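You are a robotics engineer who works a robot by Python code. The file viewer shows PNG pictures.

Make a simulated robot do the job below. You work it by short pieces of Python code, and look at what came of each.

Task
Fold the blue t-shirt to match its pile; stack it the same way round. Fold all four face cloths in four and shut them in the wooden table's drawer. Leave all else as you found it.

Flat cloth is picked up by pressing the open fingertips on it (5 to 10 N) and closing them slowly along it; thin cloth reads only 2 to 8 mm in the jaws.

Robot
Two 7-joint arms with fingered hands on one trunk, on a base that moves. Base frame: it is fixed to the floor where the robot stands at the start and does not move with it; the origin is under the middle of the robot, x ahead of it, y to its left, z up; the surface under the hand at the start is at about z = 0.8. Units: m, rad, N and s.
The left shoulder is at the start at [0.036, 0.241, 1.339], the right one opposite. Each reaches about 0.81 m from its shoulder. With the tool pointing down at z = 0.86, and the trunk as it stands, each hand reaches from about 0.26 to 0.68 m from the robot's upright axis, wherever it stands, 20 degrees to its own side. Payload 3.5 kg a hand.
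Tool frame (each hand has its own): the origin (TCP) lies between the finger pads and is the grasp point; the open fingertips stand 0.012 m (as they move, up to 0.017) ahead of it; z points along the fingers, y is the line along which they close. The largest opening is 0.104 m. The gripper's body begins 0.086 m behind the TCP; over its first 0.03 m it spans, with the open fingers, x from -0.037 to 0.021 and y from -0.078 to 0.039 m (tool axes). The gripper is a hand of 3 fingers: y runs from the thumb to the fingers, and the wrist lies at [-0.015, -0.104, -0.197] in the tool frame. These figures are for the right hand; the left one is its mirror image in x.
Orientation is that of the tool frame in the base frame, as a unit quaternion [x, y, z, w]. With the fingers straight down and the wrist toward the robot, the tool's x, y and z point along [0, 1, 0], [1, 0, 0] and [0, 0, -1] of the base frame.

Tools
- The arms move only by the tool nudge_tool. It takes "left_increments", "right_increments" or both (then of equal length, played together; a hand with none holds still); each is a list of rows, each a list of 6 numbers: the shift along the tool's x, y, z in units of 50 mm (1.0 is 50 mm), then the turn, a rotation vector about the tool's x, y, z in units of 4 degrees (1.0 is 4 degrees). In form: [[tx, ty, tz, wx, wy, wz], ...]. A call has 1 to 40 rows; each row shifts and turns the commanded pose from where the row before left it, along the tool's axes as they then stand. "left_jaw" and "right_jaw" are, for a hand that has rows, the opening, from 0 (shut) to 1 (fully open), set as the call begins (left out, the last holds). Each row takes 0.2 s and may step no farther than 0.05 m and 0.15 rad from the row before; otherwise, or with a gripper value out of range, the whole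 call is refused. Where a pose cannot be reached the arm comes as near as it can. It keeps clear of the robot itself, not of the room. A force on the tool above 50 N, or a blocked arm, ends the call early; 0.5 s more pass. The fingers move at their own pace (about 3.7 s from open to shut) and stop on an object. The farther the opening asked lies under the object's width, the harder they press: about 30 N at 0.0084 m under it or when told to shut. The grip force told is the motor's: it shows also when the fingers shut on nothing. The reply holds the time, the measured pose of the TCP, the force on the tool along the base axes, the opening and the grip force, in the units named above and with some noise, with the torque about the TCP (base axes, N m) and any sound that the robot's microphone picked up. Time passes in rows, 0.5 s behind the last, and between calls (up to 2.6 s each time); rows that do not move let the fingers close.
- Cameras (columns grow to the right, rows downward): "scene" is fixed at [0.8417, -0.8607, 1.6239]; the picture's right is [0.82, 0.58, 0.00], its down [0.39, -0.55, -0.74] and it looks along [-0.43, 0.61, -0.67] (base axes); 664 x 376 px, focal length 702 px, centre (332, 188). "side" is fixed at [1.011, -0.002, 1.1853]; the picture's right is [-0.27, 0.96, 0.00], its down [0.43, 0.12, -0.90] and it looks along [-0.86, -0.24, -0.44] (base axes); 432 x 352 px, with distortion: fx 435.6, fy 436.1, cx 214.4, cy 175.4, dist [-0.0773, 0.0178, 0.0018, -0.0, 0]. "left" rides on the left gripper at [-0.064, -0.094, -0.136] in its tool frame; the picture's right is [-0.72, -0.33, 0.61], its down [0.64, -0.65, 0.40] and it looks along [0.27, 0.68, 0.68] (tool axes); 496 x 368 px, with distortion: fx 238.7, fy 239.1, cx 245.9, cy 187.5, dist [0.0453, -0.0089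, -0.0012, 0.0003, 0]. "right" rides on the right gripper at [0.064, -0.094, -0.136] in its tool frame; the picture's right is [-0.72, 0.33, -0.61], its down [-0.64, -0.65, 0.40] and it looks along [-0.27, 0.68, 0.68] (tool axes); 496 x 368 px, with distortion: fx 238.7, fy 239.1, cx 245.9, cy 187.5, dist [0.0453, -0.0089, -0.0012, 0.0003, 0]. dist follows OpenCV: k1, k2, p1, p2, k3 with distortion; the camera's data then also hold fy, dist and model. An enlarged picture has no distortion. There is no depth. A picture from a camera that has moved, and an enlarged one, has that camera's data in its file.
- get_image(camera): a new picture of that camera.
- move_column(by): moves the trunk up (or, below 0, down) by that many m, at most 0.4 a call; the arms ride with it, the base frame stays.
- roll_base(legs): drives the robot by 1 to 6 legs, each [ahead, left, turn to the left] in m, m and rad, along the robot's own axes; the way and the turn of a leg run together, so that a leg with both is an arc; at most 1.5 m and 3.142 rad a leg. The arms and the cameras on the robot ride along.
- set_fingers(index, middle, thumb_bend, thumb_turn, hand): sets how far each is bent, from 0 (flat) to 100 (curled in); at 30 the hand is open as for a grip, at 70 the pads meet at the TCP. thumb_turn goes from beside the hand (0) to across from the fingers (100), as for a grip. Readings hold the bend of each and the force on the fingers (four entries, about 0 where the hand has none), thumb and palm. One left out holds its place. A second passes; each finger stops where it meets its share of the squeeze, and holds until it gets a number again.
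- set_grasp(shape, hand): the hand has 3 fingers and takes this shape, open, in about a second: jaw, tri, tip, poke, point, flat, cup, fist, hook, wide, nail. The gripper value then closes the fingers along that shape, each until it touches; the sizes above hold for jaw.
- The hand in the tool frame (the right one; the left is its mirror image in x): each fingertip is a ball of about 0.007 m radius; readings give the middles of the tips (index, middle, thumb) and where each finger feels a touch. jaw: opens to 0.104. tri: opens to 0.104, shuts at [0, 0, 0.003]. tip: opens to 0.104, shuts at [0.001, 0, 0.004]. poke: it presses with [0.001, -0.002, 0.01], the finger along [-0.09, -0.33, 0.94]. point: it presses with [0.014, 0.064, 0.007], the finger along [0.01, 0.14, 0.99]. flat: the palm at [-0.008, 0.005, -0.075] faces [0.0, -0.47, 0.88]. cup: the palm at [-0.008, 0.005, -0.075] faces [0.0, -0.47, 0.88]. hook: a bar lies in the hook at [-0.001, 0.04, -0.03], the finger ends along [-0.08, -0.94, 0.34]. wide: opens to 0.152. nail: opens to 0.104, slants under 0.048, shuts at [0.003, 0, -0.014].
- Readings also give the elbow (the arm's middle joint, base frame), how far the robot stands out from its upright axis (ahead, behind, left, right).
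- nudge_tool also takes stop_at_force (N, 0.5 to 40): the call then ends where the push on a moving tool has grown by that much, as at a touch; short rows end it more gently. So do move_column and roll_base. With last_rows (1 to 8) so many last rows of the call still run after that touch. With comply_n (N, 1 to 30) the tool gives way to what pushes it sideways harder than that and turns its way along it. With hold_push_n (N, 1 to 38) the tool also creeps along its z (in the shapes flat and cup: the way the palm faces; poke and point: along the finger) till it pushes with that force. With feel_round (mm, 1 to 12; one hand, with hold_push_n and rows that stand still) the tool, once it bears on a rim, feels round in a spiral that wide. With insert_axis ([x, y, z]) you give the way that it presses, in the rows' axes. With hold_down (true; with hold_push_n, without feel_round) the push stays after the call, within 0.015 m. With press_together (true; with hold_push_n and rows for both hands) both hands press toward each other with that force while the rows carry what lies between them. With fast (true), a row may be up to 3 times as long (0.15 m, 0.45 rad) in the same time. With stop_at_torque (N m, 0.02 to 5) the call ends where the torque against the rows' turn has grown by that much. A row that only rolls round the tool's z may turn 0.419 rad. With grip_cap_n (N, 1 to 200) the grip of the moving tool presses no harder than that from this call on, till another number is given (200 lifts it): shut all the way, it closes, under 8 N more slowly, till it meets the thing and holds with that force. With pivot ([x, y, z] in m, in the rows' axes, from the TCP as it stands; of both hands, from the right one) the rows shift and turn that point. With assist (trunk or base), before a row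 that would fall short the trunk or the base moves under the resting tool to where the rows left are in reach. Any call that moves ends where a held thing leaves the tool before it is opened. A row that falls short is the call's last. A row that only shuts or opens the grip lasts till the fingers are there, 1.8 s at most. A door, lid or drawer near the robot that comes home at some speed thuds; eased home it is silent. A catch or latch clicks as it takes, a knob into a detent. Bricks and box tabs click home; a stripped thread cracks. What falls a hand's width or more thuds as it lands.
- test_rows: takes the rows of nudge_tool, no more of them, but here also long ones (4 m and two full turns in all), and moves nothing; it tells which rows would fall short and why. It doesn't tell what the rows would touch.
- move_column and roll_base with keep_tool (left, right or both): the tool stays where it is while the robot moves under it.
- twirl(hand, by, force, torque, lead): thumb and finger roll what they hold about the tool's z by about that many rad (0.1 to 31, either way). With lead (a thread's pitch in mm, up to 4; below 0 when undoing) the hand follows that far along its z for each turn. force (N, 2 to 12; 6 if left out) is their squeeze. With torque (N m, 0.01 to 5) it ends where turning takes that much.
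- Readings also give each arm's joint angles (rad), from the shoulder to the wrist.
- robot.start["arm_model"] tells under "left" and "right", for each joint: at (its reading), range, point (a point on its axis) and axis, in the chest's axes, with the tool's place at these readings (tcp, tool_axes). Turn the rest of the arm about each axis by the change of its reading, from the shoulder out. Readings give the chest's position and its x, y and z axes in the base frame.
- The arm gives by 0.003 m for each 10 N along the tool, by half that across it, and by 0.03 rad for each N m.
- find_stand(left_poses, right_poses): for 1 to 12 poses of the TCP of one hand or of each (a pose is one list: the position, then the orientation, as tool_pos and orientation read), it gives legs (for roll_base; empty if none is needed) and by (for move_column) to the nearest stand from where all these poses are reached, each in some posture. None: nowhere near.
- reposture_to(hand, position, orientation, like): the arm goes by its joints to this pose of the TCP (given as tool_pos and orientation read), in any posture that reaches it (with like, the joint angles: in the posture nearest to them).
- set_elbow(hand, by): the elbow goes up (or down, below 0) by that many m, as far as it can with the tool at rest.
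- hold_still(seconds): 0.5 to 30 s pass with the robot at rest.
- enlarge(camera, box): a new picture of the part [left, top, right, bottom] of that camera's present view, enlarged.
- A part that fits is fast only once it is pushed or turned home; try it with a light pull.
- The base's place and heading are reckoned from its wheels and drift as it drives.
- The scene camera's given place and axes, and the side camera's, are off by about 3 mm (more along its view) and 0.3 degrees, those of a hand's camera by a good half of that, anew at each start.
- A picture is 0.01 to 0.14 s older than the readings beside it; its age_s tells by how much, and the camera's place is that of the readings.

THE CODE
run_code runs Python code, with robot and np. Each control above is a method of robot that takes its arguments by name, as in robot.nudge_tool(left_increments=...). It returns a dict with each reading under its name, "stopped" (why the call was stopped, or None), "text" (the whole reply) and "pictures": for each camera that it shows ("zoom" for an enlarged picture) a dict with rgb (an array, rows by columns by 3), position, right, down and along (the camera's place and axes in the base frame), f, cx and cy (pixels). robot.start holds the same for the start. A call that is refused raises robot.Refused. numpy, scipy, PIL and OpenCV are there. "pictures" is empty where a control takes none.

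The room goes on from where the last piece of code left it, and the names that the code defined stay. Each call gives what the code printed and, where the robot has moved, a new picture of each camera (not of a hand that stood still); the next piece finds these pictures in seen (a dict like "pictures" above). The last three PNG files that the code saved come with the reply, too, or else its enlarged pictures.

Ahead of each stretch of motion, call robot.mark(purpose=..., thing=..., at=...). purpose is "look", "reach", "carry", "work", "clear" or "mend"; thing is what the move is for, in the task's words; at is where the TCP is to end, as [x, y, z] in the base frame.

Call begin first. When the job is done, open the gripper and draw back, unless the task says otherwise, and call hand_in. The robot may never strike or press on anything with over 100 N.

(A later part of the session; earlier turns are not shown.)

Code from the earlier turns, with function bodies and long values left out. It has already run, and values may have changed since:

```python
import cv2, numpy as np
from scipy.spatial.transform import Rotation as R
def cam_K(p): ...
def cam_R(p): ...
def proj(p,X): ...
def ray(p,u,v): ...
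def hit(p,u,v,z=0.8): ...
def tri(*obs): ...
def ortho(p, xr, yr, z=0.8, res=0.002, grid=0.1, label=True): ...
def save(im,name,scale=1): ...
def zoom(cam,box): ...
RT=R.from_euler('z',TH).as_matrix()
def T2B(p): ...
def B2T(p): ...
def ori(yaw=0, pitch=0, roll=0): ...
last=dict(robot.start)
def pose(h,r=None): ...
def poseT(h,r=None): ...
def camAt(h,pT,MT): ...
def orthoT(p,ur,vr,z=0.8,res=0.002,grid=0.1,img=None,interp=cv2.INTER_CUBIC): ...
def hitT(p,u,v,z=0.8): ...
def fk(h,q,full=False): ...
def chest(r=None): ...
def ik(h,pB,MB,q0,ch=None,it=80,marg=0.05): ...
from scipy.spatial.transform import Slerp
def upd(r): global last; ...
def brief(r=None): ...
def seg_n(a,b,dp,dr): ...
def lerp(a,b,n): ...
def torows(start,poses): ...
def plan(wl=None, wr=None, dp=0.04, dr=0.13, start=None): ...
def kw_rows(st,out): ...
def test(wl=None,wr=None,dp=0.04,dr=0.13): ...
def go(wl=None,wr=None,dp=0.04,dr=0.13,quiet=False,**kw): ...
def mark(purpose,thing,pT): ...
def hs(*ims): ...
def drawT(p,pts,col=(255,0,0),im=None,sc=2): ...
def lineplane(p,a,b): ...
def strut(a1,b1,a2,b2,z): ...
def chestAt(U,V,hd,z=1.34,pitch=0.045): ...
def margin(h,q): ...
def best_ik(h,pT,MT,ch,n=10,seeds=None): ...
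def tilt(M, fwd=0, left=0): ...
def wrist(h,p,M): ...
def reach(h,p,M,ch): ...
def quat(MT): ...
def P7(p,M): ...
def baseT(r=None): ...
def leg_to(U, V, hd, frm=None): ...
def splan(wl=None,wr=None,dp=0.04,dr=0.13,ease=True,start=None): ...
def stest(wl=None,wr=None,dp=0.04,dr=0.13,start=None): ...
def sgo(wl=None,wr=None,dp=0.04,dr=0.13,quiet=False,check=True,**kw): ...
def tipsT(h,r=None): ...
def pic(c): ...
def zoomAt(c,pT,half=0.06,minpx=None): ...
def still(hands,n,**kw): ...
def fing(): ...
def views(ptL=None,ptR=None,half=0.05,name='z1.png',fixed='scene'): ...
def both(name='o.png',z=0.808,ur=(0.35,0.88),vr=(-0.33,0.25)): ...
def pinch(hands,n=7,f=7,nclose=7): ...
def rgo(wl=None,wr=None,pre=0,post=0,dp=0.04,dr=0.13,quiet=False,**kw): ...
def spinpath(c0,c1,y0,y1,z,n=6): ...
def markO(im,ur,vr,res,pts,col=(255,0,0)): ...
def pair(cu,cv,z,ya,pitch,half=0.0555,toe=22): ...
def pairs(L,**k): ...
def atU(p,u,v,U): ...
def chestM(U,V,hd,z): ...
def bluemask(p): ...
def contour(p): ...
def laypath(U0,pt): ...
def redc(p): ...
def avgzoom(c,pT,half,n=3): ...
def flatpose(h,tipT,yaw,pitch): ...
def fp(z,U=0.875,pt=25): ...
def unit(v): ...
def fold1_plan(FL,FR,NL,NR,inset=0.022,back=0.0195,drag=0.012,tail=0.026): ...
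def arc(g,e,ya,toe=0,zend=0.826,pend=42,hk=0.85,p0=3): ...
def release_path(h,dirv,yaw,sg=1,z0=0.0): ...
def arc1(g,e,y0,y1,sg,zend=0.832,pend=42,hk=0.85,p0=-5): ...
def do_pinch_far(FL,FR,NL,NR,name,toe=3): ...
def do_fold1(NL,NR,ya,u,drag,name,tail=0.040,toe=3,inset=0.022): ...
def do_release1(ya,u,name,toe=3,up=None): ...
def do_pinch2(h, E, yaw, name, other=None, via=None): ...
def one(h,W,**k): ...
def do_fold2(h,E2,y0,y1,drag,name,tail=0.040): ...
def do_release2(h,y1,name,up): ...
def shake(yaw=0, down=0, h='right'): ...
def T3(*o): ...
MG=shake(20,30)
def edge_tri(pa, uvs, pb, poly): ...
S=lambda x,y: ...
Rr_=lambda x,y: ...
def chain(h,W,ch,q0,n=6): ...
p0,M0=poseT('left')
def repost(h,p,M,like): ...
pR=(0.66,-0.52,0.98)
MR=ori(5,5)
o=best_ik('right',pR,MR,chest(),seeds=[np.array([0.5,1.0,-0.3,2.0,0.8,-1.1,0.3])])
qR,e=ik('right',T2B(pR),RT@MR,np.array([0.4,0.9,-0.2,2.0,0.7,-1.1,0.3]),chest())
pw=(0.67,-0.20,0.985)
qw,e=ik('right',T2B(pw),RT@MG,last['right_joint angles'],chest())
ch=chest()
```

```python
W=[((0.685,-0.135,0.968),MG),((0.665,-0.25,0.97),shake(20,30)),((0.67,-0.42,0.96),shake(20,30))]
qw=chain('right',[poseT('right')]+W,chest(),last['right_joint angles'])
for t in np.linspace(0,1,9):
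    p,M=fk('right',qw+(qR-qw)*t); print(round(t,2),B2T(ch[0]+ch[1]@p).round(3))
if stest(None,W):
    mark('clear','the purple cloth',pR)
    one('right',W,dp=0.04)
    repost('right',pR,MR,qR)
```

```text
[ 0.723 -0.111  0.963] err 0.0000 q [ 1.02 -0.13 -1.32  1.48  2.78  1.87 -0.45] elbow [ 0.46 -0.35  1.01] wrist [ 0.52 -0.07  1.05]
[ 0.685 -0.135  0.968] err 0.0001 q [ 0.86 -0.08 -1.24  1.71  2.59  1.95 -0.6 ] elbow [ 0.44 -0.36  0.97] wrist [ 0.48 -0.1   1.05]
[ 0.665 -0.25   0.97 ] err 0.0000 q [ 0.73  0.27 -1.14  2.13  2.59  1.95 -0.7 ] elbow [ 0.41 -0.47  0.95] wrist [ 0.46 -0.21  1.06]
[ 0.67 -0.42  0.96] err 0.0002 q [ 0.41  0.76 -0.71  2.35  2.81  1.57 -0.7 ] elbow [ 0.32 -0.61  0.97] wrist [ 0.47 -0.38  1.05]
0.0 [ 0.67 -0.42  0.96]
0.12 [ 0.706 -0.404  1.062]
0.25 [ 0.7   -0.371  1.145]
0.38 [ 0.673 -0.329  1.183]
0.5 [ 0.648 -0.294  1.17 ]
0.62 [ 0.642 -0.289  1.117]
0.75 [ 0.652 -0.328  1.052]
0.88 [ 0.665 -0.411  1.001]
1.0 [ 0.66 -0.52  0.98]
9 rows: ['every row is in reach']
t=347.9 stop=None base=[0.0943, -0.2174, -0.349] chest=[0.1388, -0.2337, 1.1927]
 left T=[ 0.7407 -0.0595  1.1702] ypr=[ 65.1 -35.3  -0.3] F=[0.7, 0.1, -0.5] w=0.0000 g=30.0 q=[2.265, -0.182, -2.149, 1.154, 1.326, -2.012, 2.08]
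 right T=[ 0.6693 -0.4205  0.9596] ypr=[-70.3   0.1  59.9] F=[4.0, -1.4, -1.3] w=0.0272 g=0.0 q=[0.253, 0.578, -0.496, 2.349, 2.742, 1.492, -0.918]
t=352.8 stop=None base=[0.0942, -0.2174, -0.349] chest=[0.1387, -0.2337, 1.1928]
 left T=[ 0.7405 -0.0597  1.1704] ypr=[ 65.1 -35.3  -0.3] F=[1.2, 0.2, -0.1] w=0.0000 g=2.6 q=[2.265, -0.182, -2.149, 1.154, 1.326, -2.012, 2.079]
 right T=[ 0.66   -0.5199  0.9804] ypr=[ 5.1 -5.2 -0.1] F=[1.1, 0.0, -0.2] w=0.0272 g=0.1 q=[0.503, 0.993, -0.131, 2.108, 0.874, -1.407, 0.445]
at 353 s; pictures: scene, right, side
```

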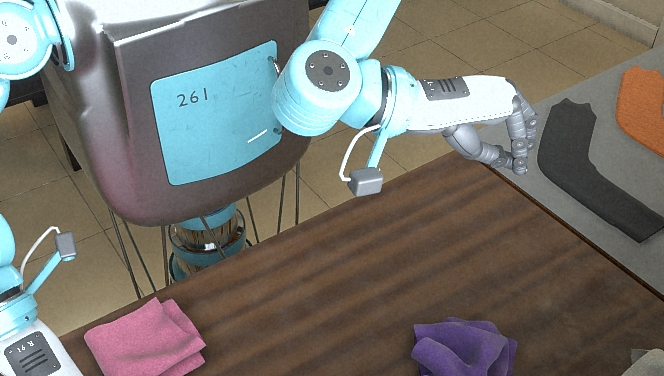

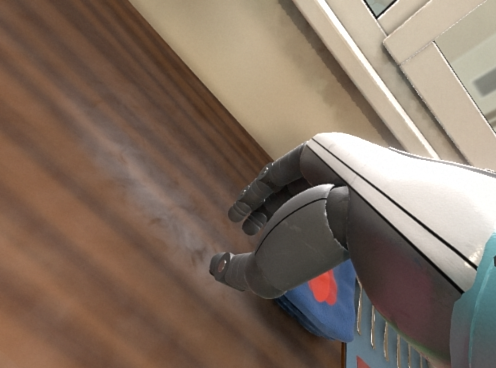

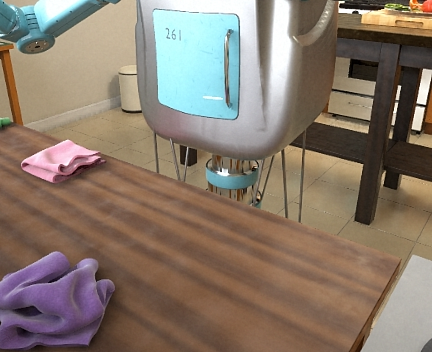

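```python
print(last['text'])
a=zoomAt('scene',[0.76,-0.07,0.82],0.11); b=zoomAt('side',[0.76,-0.07,0.82],0.11)
save(hs(a['rgb'],b['rgb']),'a.png',1.6)
c=pic('left'); save(c['rgb'],'b.png',2)
```

```text
time: 352.8
left_tool_pos: [0.6749, -0.3105, 1.1704]
left_orientation: [0.365, 0.88, 0.279, 0.118]
left_force: [1.2, 0.2, -0.1]
left_ft_torque: [0.01, 0.05, 0.08]
left_gripper_width: 0.0
left_grasp_force: 2.6
left_shape: jaw
left_bend: [71.0, 69.0, 70.0, 100.0]
left_finger forces: [0.1, 0.0, 0.0, 0.1, 0.1, 0.1]
left_fingertips: [[-0.0068, -0.0001, 0.0024], [0.0116, 0.0064, 0.0064], [0.0039, -0.0025, 0.0014]]
left_joint angles: [2.265, -0.182, -2.149, 1.154, 1.326, -2.012, 2.079]
left_elbow: [0.454, -0.175, 1.331]
right_tool_pos: [0.4411, -0.715, 0.9804]
right_orientation: [0.793, 0.608, 0.027, 0.037]
right_force: [1.1, 0.0, -0.2]
right_ft_torque: [0.0, 0.15, 0.0]
right_gripper_width: 0.0272
right_grasp_force: 0.1
right_shape: jaw
right_bend: [60.0, 60.0, 60.0, 100.0]
right_finger forces: [0.0, 0.0, 0.0, 0.1, 0.1, 0.0]
right_fingertips: [[0.0063, 0.021, 0.0043], [-0.0112, 0.02, 0.0037], [0.0002, -0.021, 0.0031]]
right_joint angles: [0.503, 0.993, -0.131, 2.108, 0.874, -1.407, 0.445]
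right_elbow: [0.071, -0.732, 1.044]
trunk travel left (down, up): [-0.286, 0.468]
robot x, y, heading: [0.0942, -0.2174, -0.349]
stands out: [0.6, 0.24, 0.3, 0.57]
chest position: [0.1387, -0.2337, 1.1928]
chest axes: [[0.9309, -0.3382, -0.1382], [0.3415, 0.9399, 0.0], [0.1299, -0.0472, 0.9904]]
at 353 s; pictures: a.png, b.png
```

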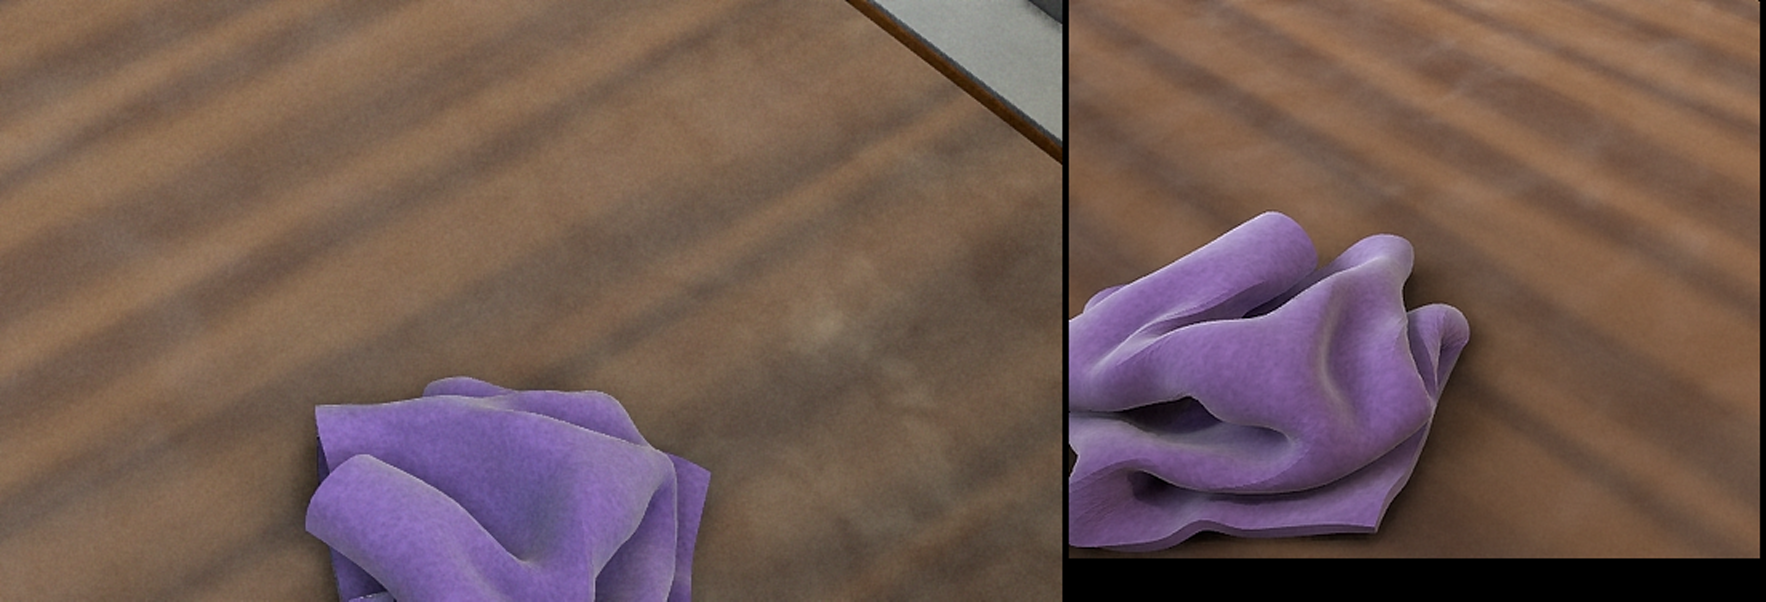

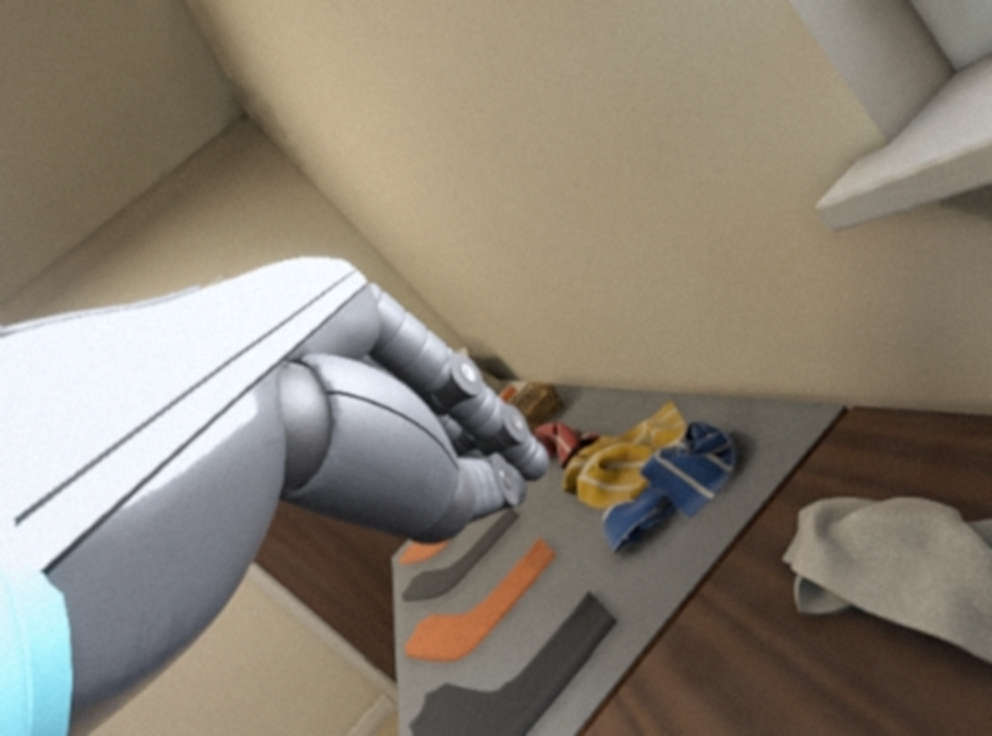

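```python
WL=[((0.70,0.0,1.08),ori(20,18)),((0.68,0.05,0.96),ori(-25,5))]
WR=[((0.66,-0.40,0.98),ori(15,5)),((0.68,-0.24,0.96),ori(25,5))]
if stest(WL,WR):
    mark('mend','the purple cloth',(0.68,0.05,0.96))
    rgo(WL,WR,left_jaw=0.26,right_jaw=0.26)
    ur,vr=(0.62,0.92),(-0.24,0.06)
    save(hs(orthoT(pic('left'),ur,vr,z=0.82,res=0.0005,grid=0.05),orthoT(pic('right'),ur,vr,z=0.82,res=0.0005,grid=0.05)),'o.png')
```

```text
13 rows: ['every row is in reach']
t=355.9 stop=None base=[0.0942, -0.2174, -0.349] chest=[0.1387, -0.2339, 1.192]
 left T=[0.679 0.049 0.96 ] ypr=[-25.   -5.   -0.3] F=[0.4, -0.1, 0.4] w=0.0263 g=0.1 q=[2.084, 1.018, -2.182, 2.047, 1.037, -0.648, 0.888]
 right T=[ 0.6795 -0.2397  0.9602] ypr=[24.8 -4.9  0.4] F=[0.6, -0.7, 0.2] w=0.0272 g=0.1 q=[0.915, 0.374, -0.737, 1.991, 0.539, -1.576, 0.527]
at 356 s; pictures: scene, right, left, side, o.png
```

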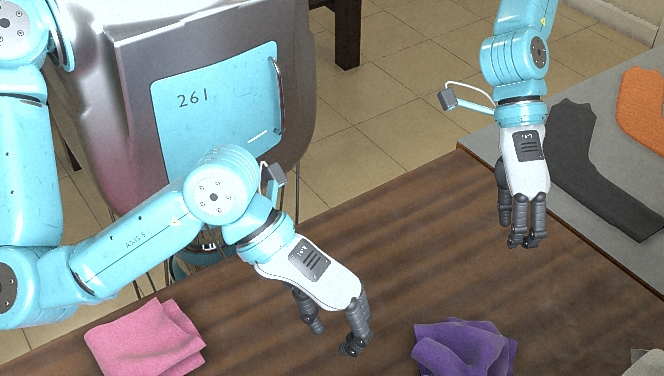

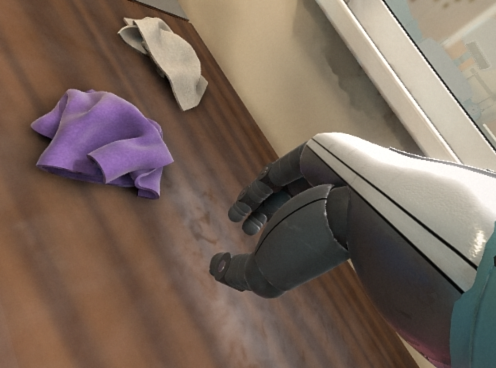

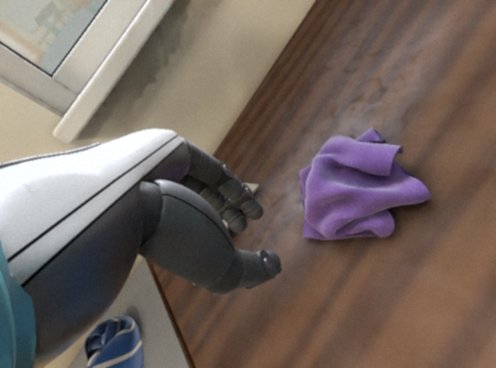

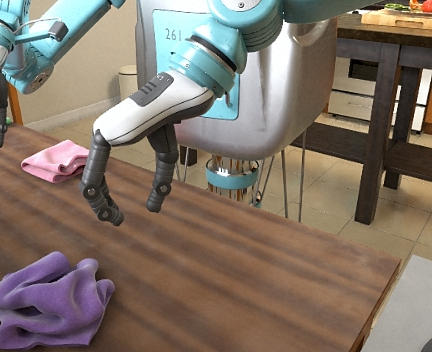

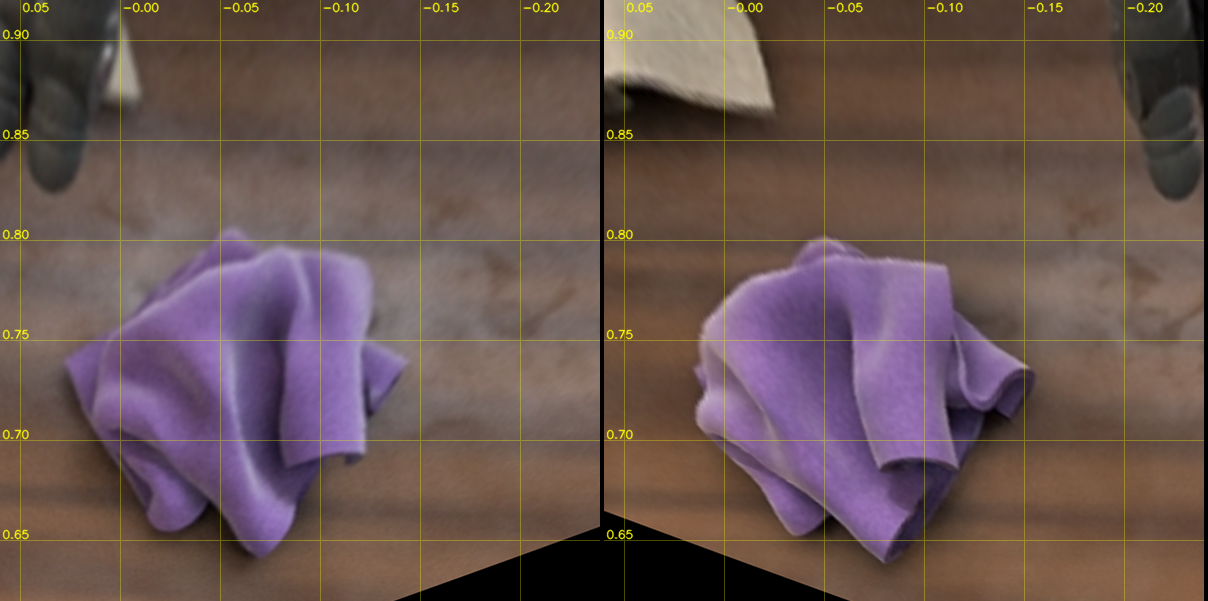

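```python
zl=avgzoom('left',[0.72,-0.06,0.82],0.085); zr=avgzoom('right',[0.72,-0.07,0.82],0.085)
zs=avgzoom('scene',[0.70,-0.07,0.82],0.08); zd=avgzoom('side',[0.72,-0.08,0.82],0.08)
save(zl['rgb'],'a.png',2.6); save(zr['rgb'],'b.png',2.6); save(hs(zs['rgb'],zd['rgb']),'c.png',1.7)
```

```text
at 356 s; pictures: a.png, b.png, c.png
```

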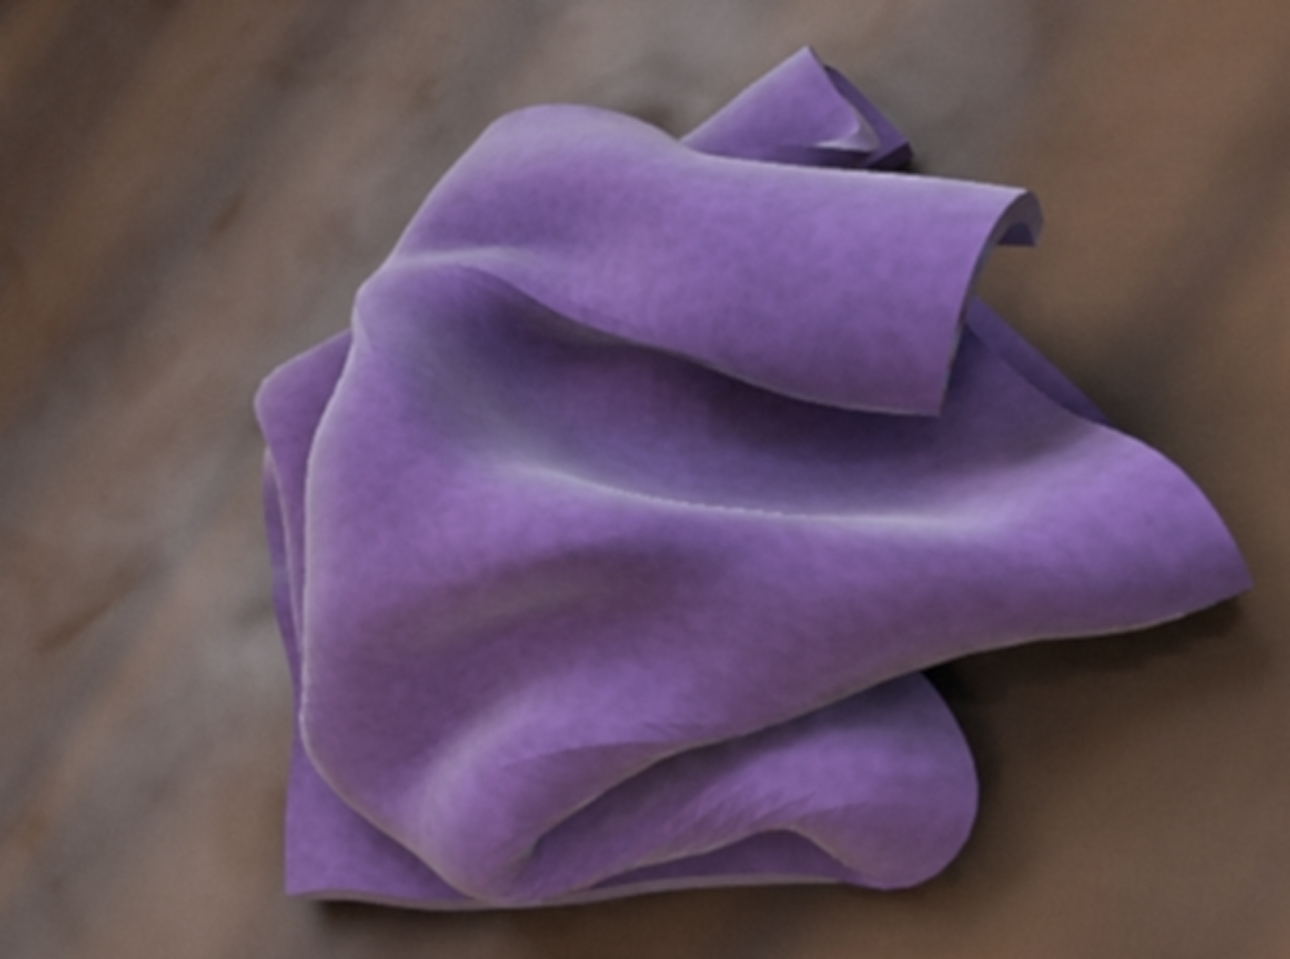

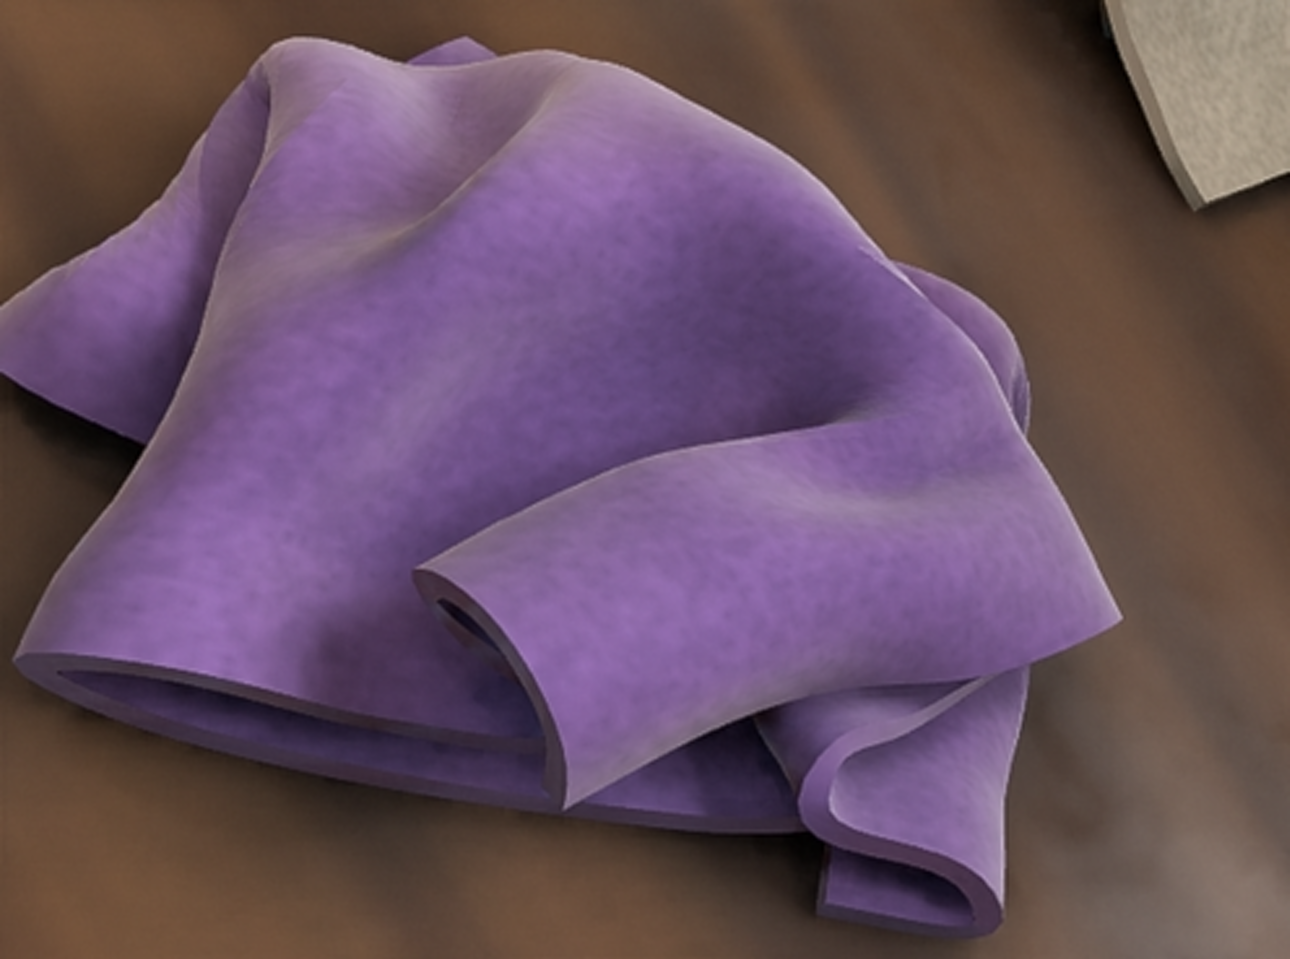

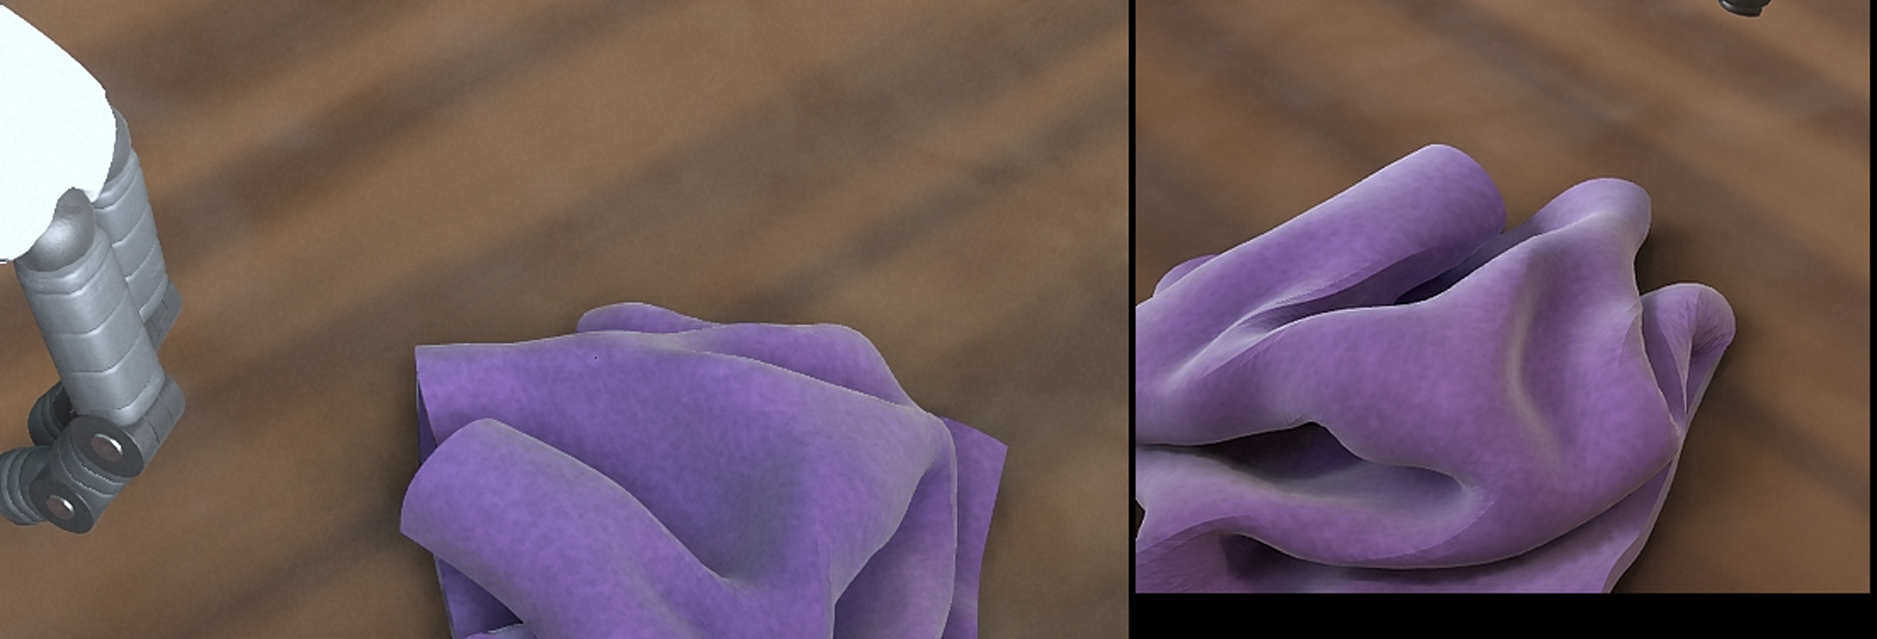

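```python
L=lambda x,y:(zl,(x+0.5)/2.6-0.5,(y+0.5)/2.6-0.5); Rq=lambda x,y:(zr,(x+0.5)/2.6-0.5,(y+0.5)/2.6-0.5)
print('D',T3(L(287,893),Rq(467,37)), hitT(*L(287,893),0.806))
print('A',T3(L(1035,246),Rq(565,808)))
print('B corner',T3(L(912,150),Rq(820,905)),hitT(*Rq(820,905),0.805))
print('roll end top',T3(L(808,46),Rq(1000,895)),hitT(*Rq(1000,895),0.815))
print('ridge',T3(L(875,148),Rq(805,800)))
print('near tip',T3(L(1252,585),Rq(15,657)))
print('far fold',hitT(*Rq(1120,618),0.83))
for x,y in [(1003,900),(1005,800),(1025,700)]: print('roll',hitT(*Rq(x,y),0.812).round(4))
for x,y in [(287,893),(290,800),(298,720),(450,908),(800,882)]: print('D edge',hitT(*L(x,y),0.805).round(4))
for x,y in [(305,740),(340,800),(420,860),(490,900)]: print('bulge',hitT(*L(x,y),0.822).round(4))
Sd=lambda x,y:(zd,(x-1135)/1.7,y/1.7); Sc=lambda x,y:(zs,x/1.7,y/1.7)
print('D scene',hitT(*Sc(1007,446),0.806))
for x,y in [(1680,440),(1640,510),(1500,563)]: print('bulge side',hitT(*Sd(x,y),0.815).round(4))
ur,vr=(0.68,0.82),(-0.19,0.06)
save(np.vstack([orthoT(zl,ur,vr,z=0.808,res=0.00025,grid=0.02),orthoT(zr,ur,vr,z=0.812,res=0.00025,grid=0.02)]),'o.png')
```

```text
D (array([0.747 , 0.0279, 0.8057]), 0.0013) [0.74835695 0.02792022 0.806     ]
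A (array([ 0.6889, -0.1154,  0.8148]), 0.0005)
B corner (array([ 0.7217, -0.1369,  0.8018]), 0.0008) [ 0.71901064 -0.13802518  0.805     ]
roll end top (array([ 0.7431, -0.1485,  0.8121]), 0.0007) [ 0.74027369 -0.14940926  0.815     ]
ridge (array([ 0.7181, -0.1261,  0.8188]), 0.0003)
near tip (array([ 0.643 , -0.0742,  0.8091]), 0.0008)
far fold [ 0.7784321  -0.11538578  0.83      ]
roll [ 0.7423 -0.1495  0.812 ]
roll [ 0.7525 -0.1337  0.812 ]
roll [ 0.7664 -0.1178  0.812 ]
D edge [0.749  0.0279 0.805 ]
D edge [0.7586 0.0133 0.805 ]
D edge [ 7.663e-01 -3.000e-04  8.050e-01]
D edge [0.7212 0.0161 0.805 ]
D edge [ 0.676  -0.0126  0.805 ]
bulge [0.7502 0.0045 0.822 ]
bulge [0.7381 0.0107 0.822 ]
bulge [0.7198 0.013  0.822 ]
bulge [0.7063 0.0132 0.822 ]
D scene [0.75298017 0.02883654 0.806     ]
bulge side [0.7114 0.0115 0.815 ]
bulge side [0.7316 0.0211 0.815 ]
bulge side [0.76   0.0083 0.815 ]
at 356 s; pictures: o.png
```

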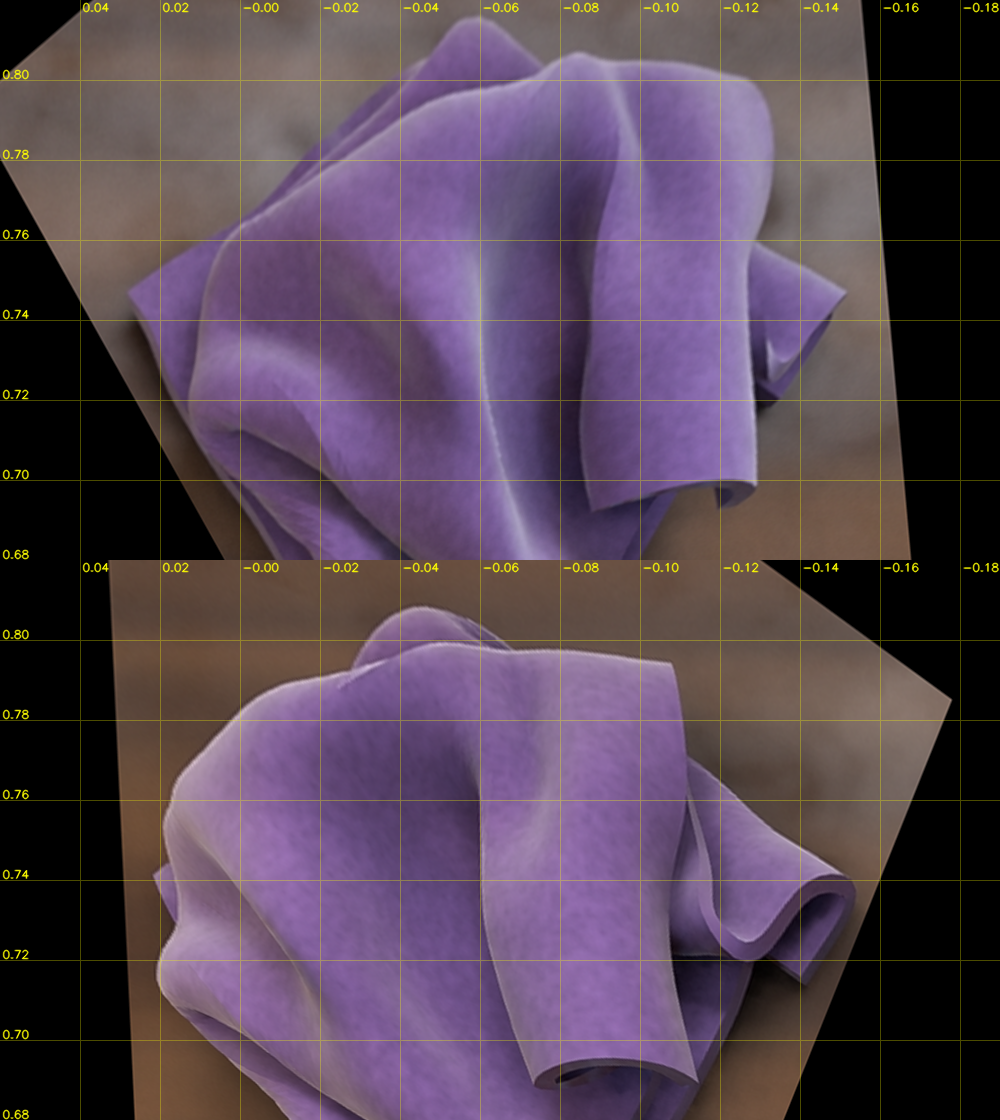

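```python
polyL=[L(*x)[1:] for x in [(940,412),(948,360),(962,290),(985,230),(1005,200),(1025,188),(1042,205),(1042,228),(1035,246)]]
for o in edge_tri(zr,[Rq(*x)[1:] for x in [(420,570),(450,580),(490,612),(525,660),(550,715),(564,765),(566,808)]],zl,polyL): print('outer rim',o)
print('left end',T3(L(940,412),Rq(420,570)))
polyL=[L(*x)[1:] for x in [(1250,585),(1215,520),(1170,455),(1100,420),(1040,375),(965,320)]]
for o in edge_tri(zr,[Rq(*x)[1:] for x in [(100,652),(200,668),(300,692),(400,715),(500,735)]],zl,polyL): print('lower layer edge',o)
polyL=[L(*x)[1:] for x in [(1025,188),(900,172),(780,162),(690,150),(640,122),(560,104)]]
for o in edge_tri(zr,[Rq(*x)[1:] for x in [(660,757),(760,710),(850,690),(980,678)]],zl,polyL): print('AB edge (rough)',o)
z2=avgzoom('right',[0.69,-0.10,0.82],0.03); z3=avgzoom('left',[0.69,-0.10,0.82],0.03)
g=lambda im:(255*(im/255.)**0.6).astype(np.uint8)
save(hs(g(z2['rgb']),g(z3['rgb'])),'a.png',1.8)
```

```text
outer rim (array([ 0.6835, -0.0806,  0.8245]), 1.7)
outer rim (array([ 0.6841, -0.0854,  0.829 ]), 0.2)
outer rim (array([ 0.6858, -0.092 ,  0.8306]), 0.2)
outer rim (array([ 0.6894, -0.0972,  0.8249]), 0.1)
outer rim (array([ 0.6949, -0.1   ,  0.8118]), 0.1)
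outer rim (array([ 0.7008, -0.101 ,  0.7956]), 0.1)
outer rim (array([ 0.7057, -0.101 ,  0.779 ]), 1.7)
left end (array([ 0.6837, -0.0808,  0.8249]), 0.0003)
lower layer edge (array([ 0.6487, -0.0787,  0.8146]), 0.2)
lower layer edge (array([ 0.6564, -0.0853,  0.8179]), 0.5)
lower layer edge (array([ 0.6666, -0.0896,  0.8143]), 0.3)
lower layer edge (array([ 0.6771, -0.0948,  0.8119]), 0.3)
lower layer edge (array([ 0.6881, -0.1004,  0.8101]), 0.3)
AB edge (rough) (array([ 0.6972, -0.1172,  0.8277]), 0.3)
AB edge (rough) (array([ 0.7123, -0.1153,  0.8303]), 0.4)
AB edge (rough) (array([ 0.7276, -0.1151,  0.8287]), 0.2)
AB edge (rough) (array([ 0.7497, -0.1181,  0.8273]), 0.1)
at 356 s; pictures: a.png
```

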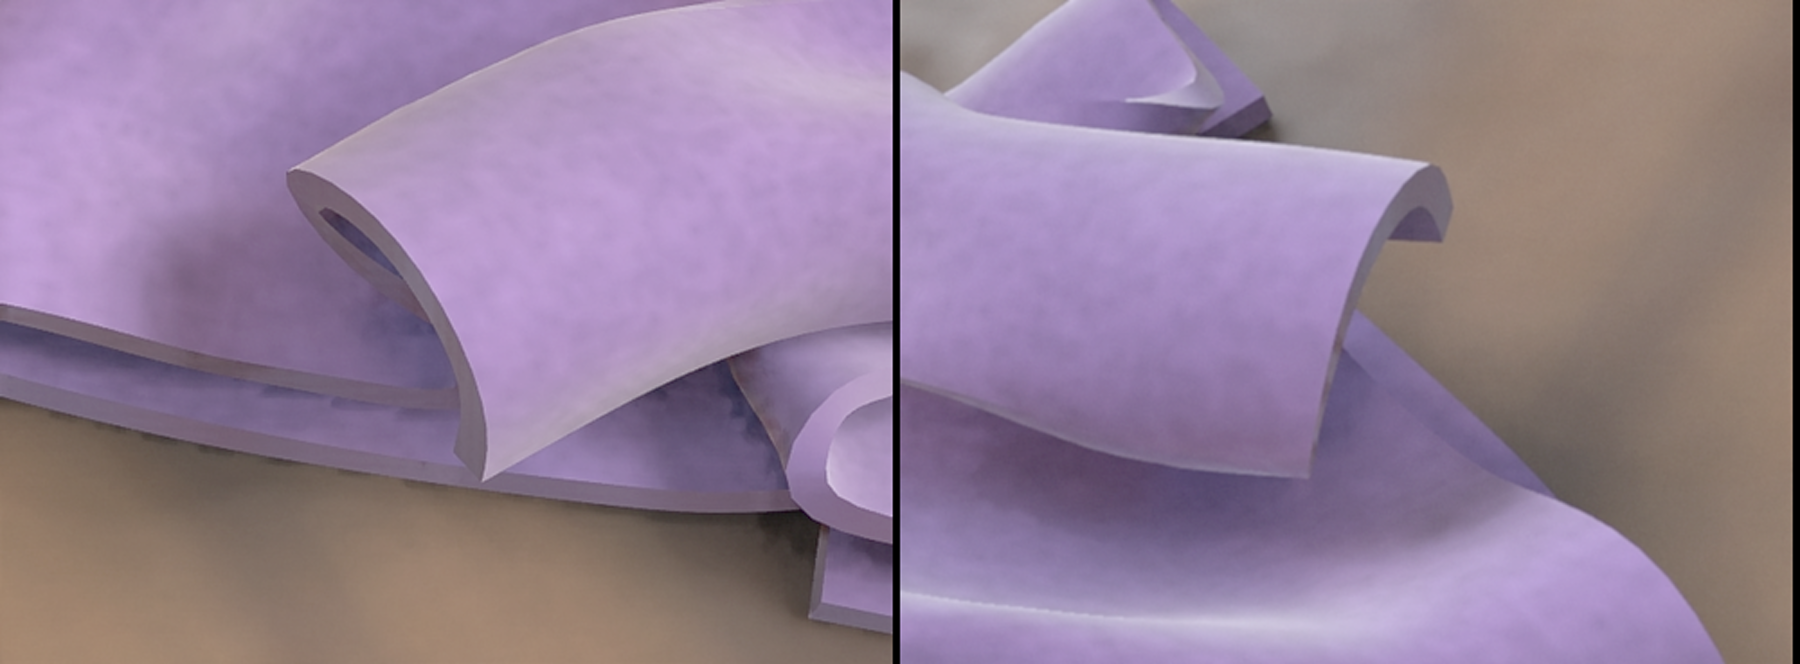

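```python
G=(0.748,-0.139); MB=ori(-28,-8)
WR=[((0.73,-0.17,0.90),ori(-10,-3)),((*G,0.855),MB),((*G,0.823),MB)]
WL=[((0.69,0.085,0.95),ori(-25,5)),((0.70,0.11,0.94),ori(-25,5)),((0.70,0.115,0.94),ori(-25,5))]
if stest(WL,WR,dp=0.03):
    mark('reach','the right corner of the purple cloth',(*G,0.815))
    rgo(WL,WR,dp=0.03,right_jaw=0.17)
    print(tipsT('right'))
    save(hs(zoomAt('right',[*G,0.815],0.04)['rgb'],zoomAt('left',[*G,0.815],0.04)['rgb']),'a.png',1.7)
```

```text
9 rows: ['every row is in reach']
t=358.2 stop=None base=[0.0942, -0.2174, -0.349] chest=[0.1386, -0.2338, 1.193]
 left T=[0.6996 0.1152 0.9391] ypr=[-24.9  -5.    0.2] F=[0.3, -0.2, 0.1] w=0.0263 g=0.1 q=[1.962, 1.134, -2.101, 1.885, 1.22, -0.569, 0.52]
 right T=[ 0.7485 -0.1394  0.8227] ypr=[-27.8   7.9  -0.1] F=[0.1, -0.4, 0.2] w=0.0188 g=0.1 q=[1.192, -0.208, -1.169, 0.806, 0.361, -1.475, 1.433]
[[ 0.76465915 -0.14136448  0.81612178]
 [ 0.75562876 -0.15559322  0.81665536]
 [ 0.73334613 -0.13171906  0.82203111]]
at 358 s; pictures: scene, right, left, side, a.png
```

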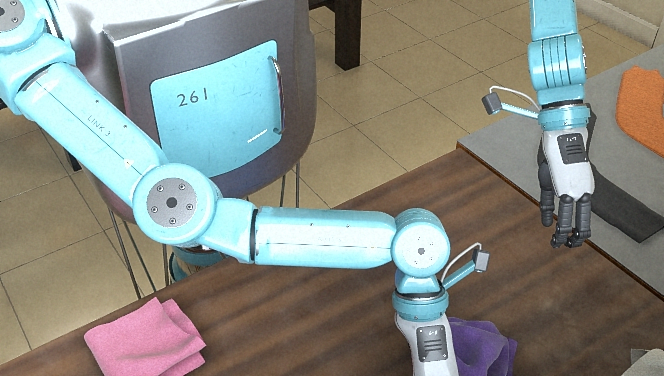

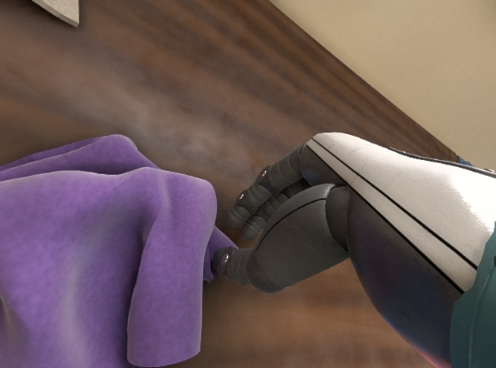

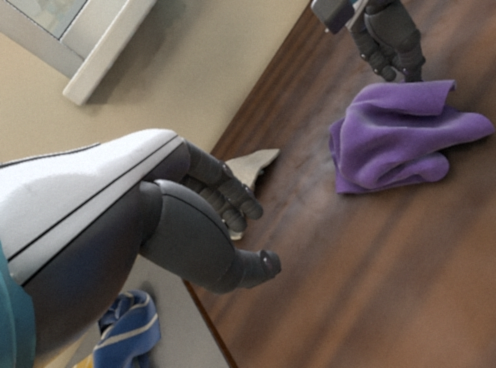

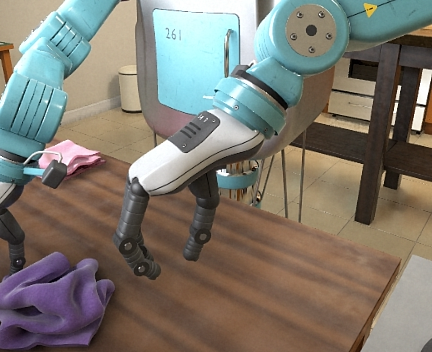

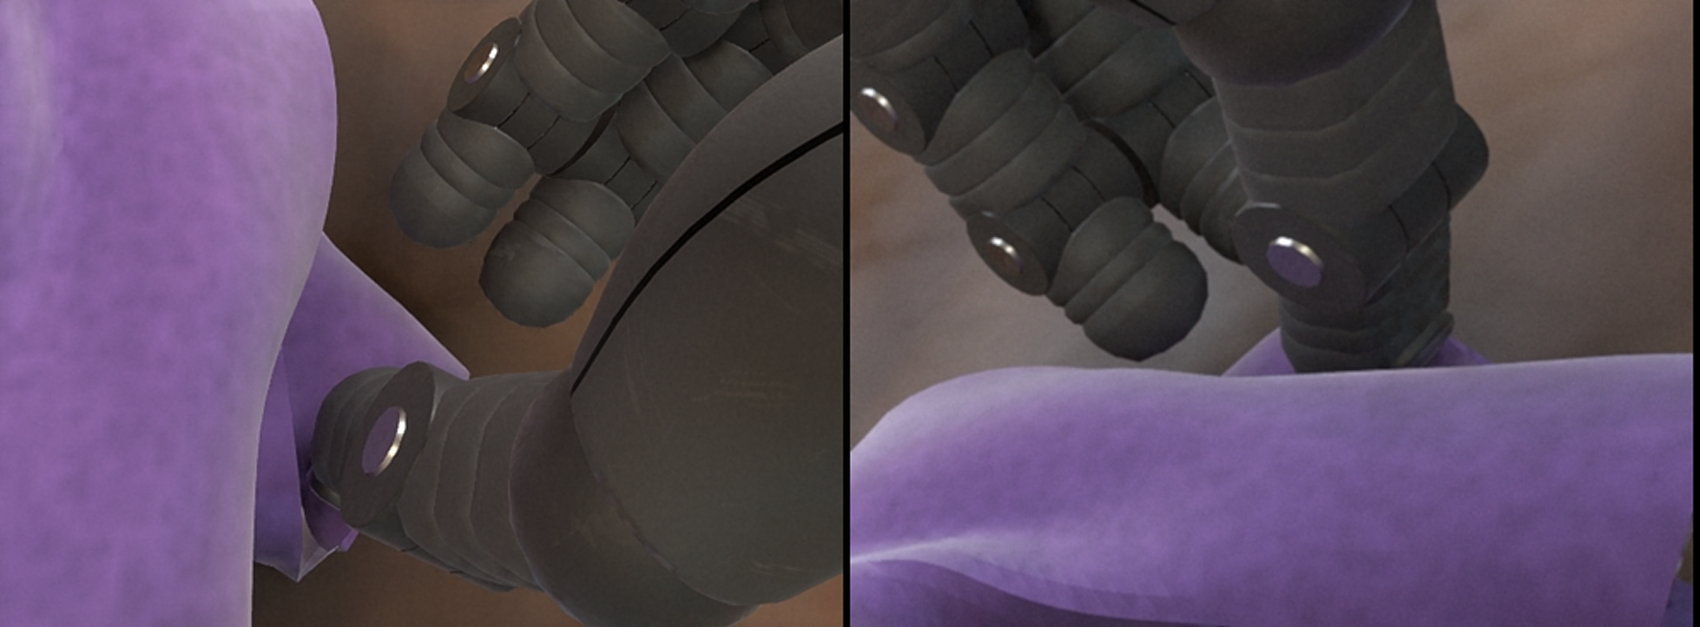

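```python
mark('work','pinch the purple cloth',(*G,0.812))
pinch(('right',),n=6,f=6,nclose=6)
save(zoomAt('right',[*G,0.815],0.04)['rgb'],'a.png',1.7)
```

```text
press z {'right': np.float64(0.8142)}
t=362.4 stop=None base=[0.0942, -0.2174, -0.349] chest=[0.1381, -0.2337, 1.1931]
 left T=[0.6988 0.1156 0.9398] ypr=[-24.9  -5.    0.2] F=[0.8, 0.2, 0.1] w=0.0263 g=0.1 q=[1.963, 1.138, -2.103, 1.887, 1.222, -0.571, 0.518]
 right T=[ 0.7475 -0.1389  0.8138] ypr=[-27.8   7.8  -0.2] F=[-1.1, -0.3, 6.1] w=0.0000 g=30.4 q=[1.18, -0.216, -1.173, 0.782, 0.349, -1.45, 1.436]
   left bend [59.0, 59.0, 60.0, 100.0] ff [0.1, 0.0, 0.1, 0.0, 0.1, 0.0] tips [[0.7154, 0.1002, 0.9383], [0.7238, 0.1158, 0.938], [0.6796, 0.1255, 0.9346]]
   right bend [70.0, 73.0, 70.0, 100.0] ff [0.1, 0.1, 0.0, 0.1, 0.0, 0.1] tips [[0.7515, -0.1336, 0.8098], [0.74, -0.1448, 0.8143], [0.7448, -0.1371, 0.8132]]
at 362 s; pictures: scene, right, side, a.png
```

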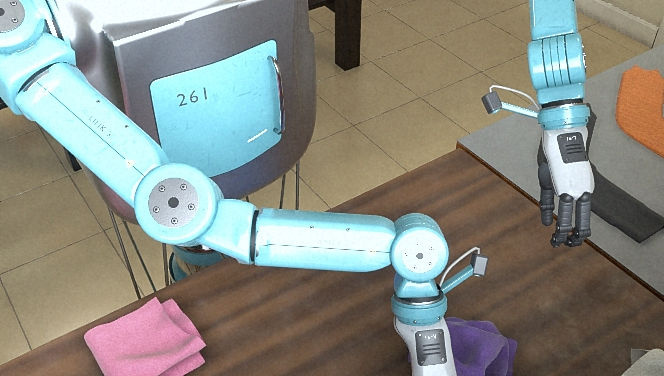

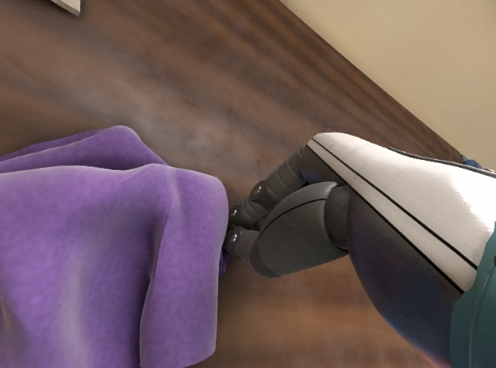

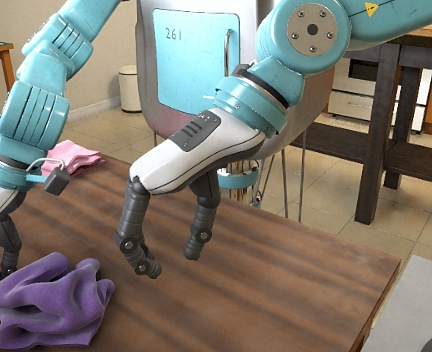

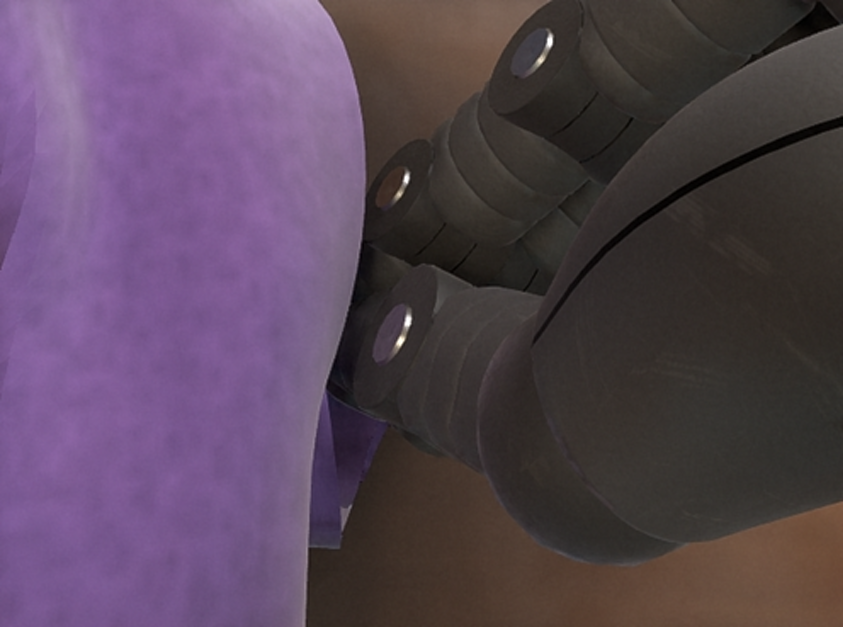

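```python
W=[((0.752,-0.15,0.835),ori(-26,-6)),((0.765,-0.195,0.91),ori(-8,3))]
mark('work','spread the purple cloth',(0.765,-0.195,0.91))
one('right',W,dp=0.018)
zl=avgzoom('left',[0.73,-0.04,0.83],0.11); zr=pic('right')
save(zl['rgb'],'a.png',2.4); save(zr['rgb'],'b.png',2.4)
```

```text
t=364.3 stop=None base=[0.0942, -0.2174, -0.349] chest=[0.1388, -0.2338, 1.1925]
 left T=[0.6992 0.1157 0.9396] ypr=[-24.9  -5.    0.2] F=[0.4, -0.5, -0.1] w=0.0263 g=0.1 q=[1.965, 1.138, -2.101, 1.888, 1.223, -0.571, 0.517]
 right T=[ 0.7644 -0.195   0.9079] ypr=[-8.1 -2.9 -0.1] F=[0.7, -0.1, -0.2] w=0.0008 g=7.0 q=[1.358, 0.187, -1.368, 1.403, 0.532, -1.461, 1.328]
at 364 s; pictures: scene, right, side, a.png, b.png
```

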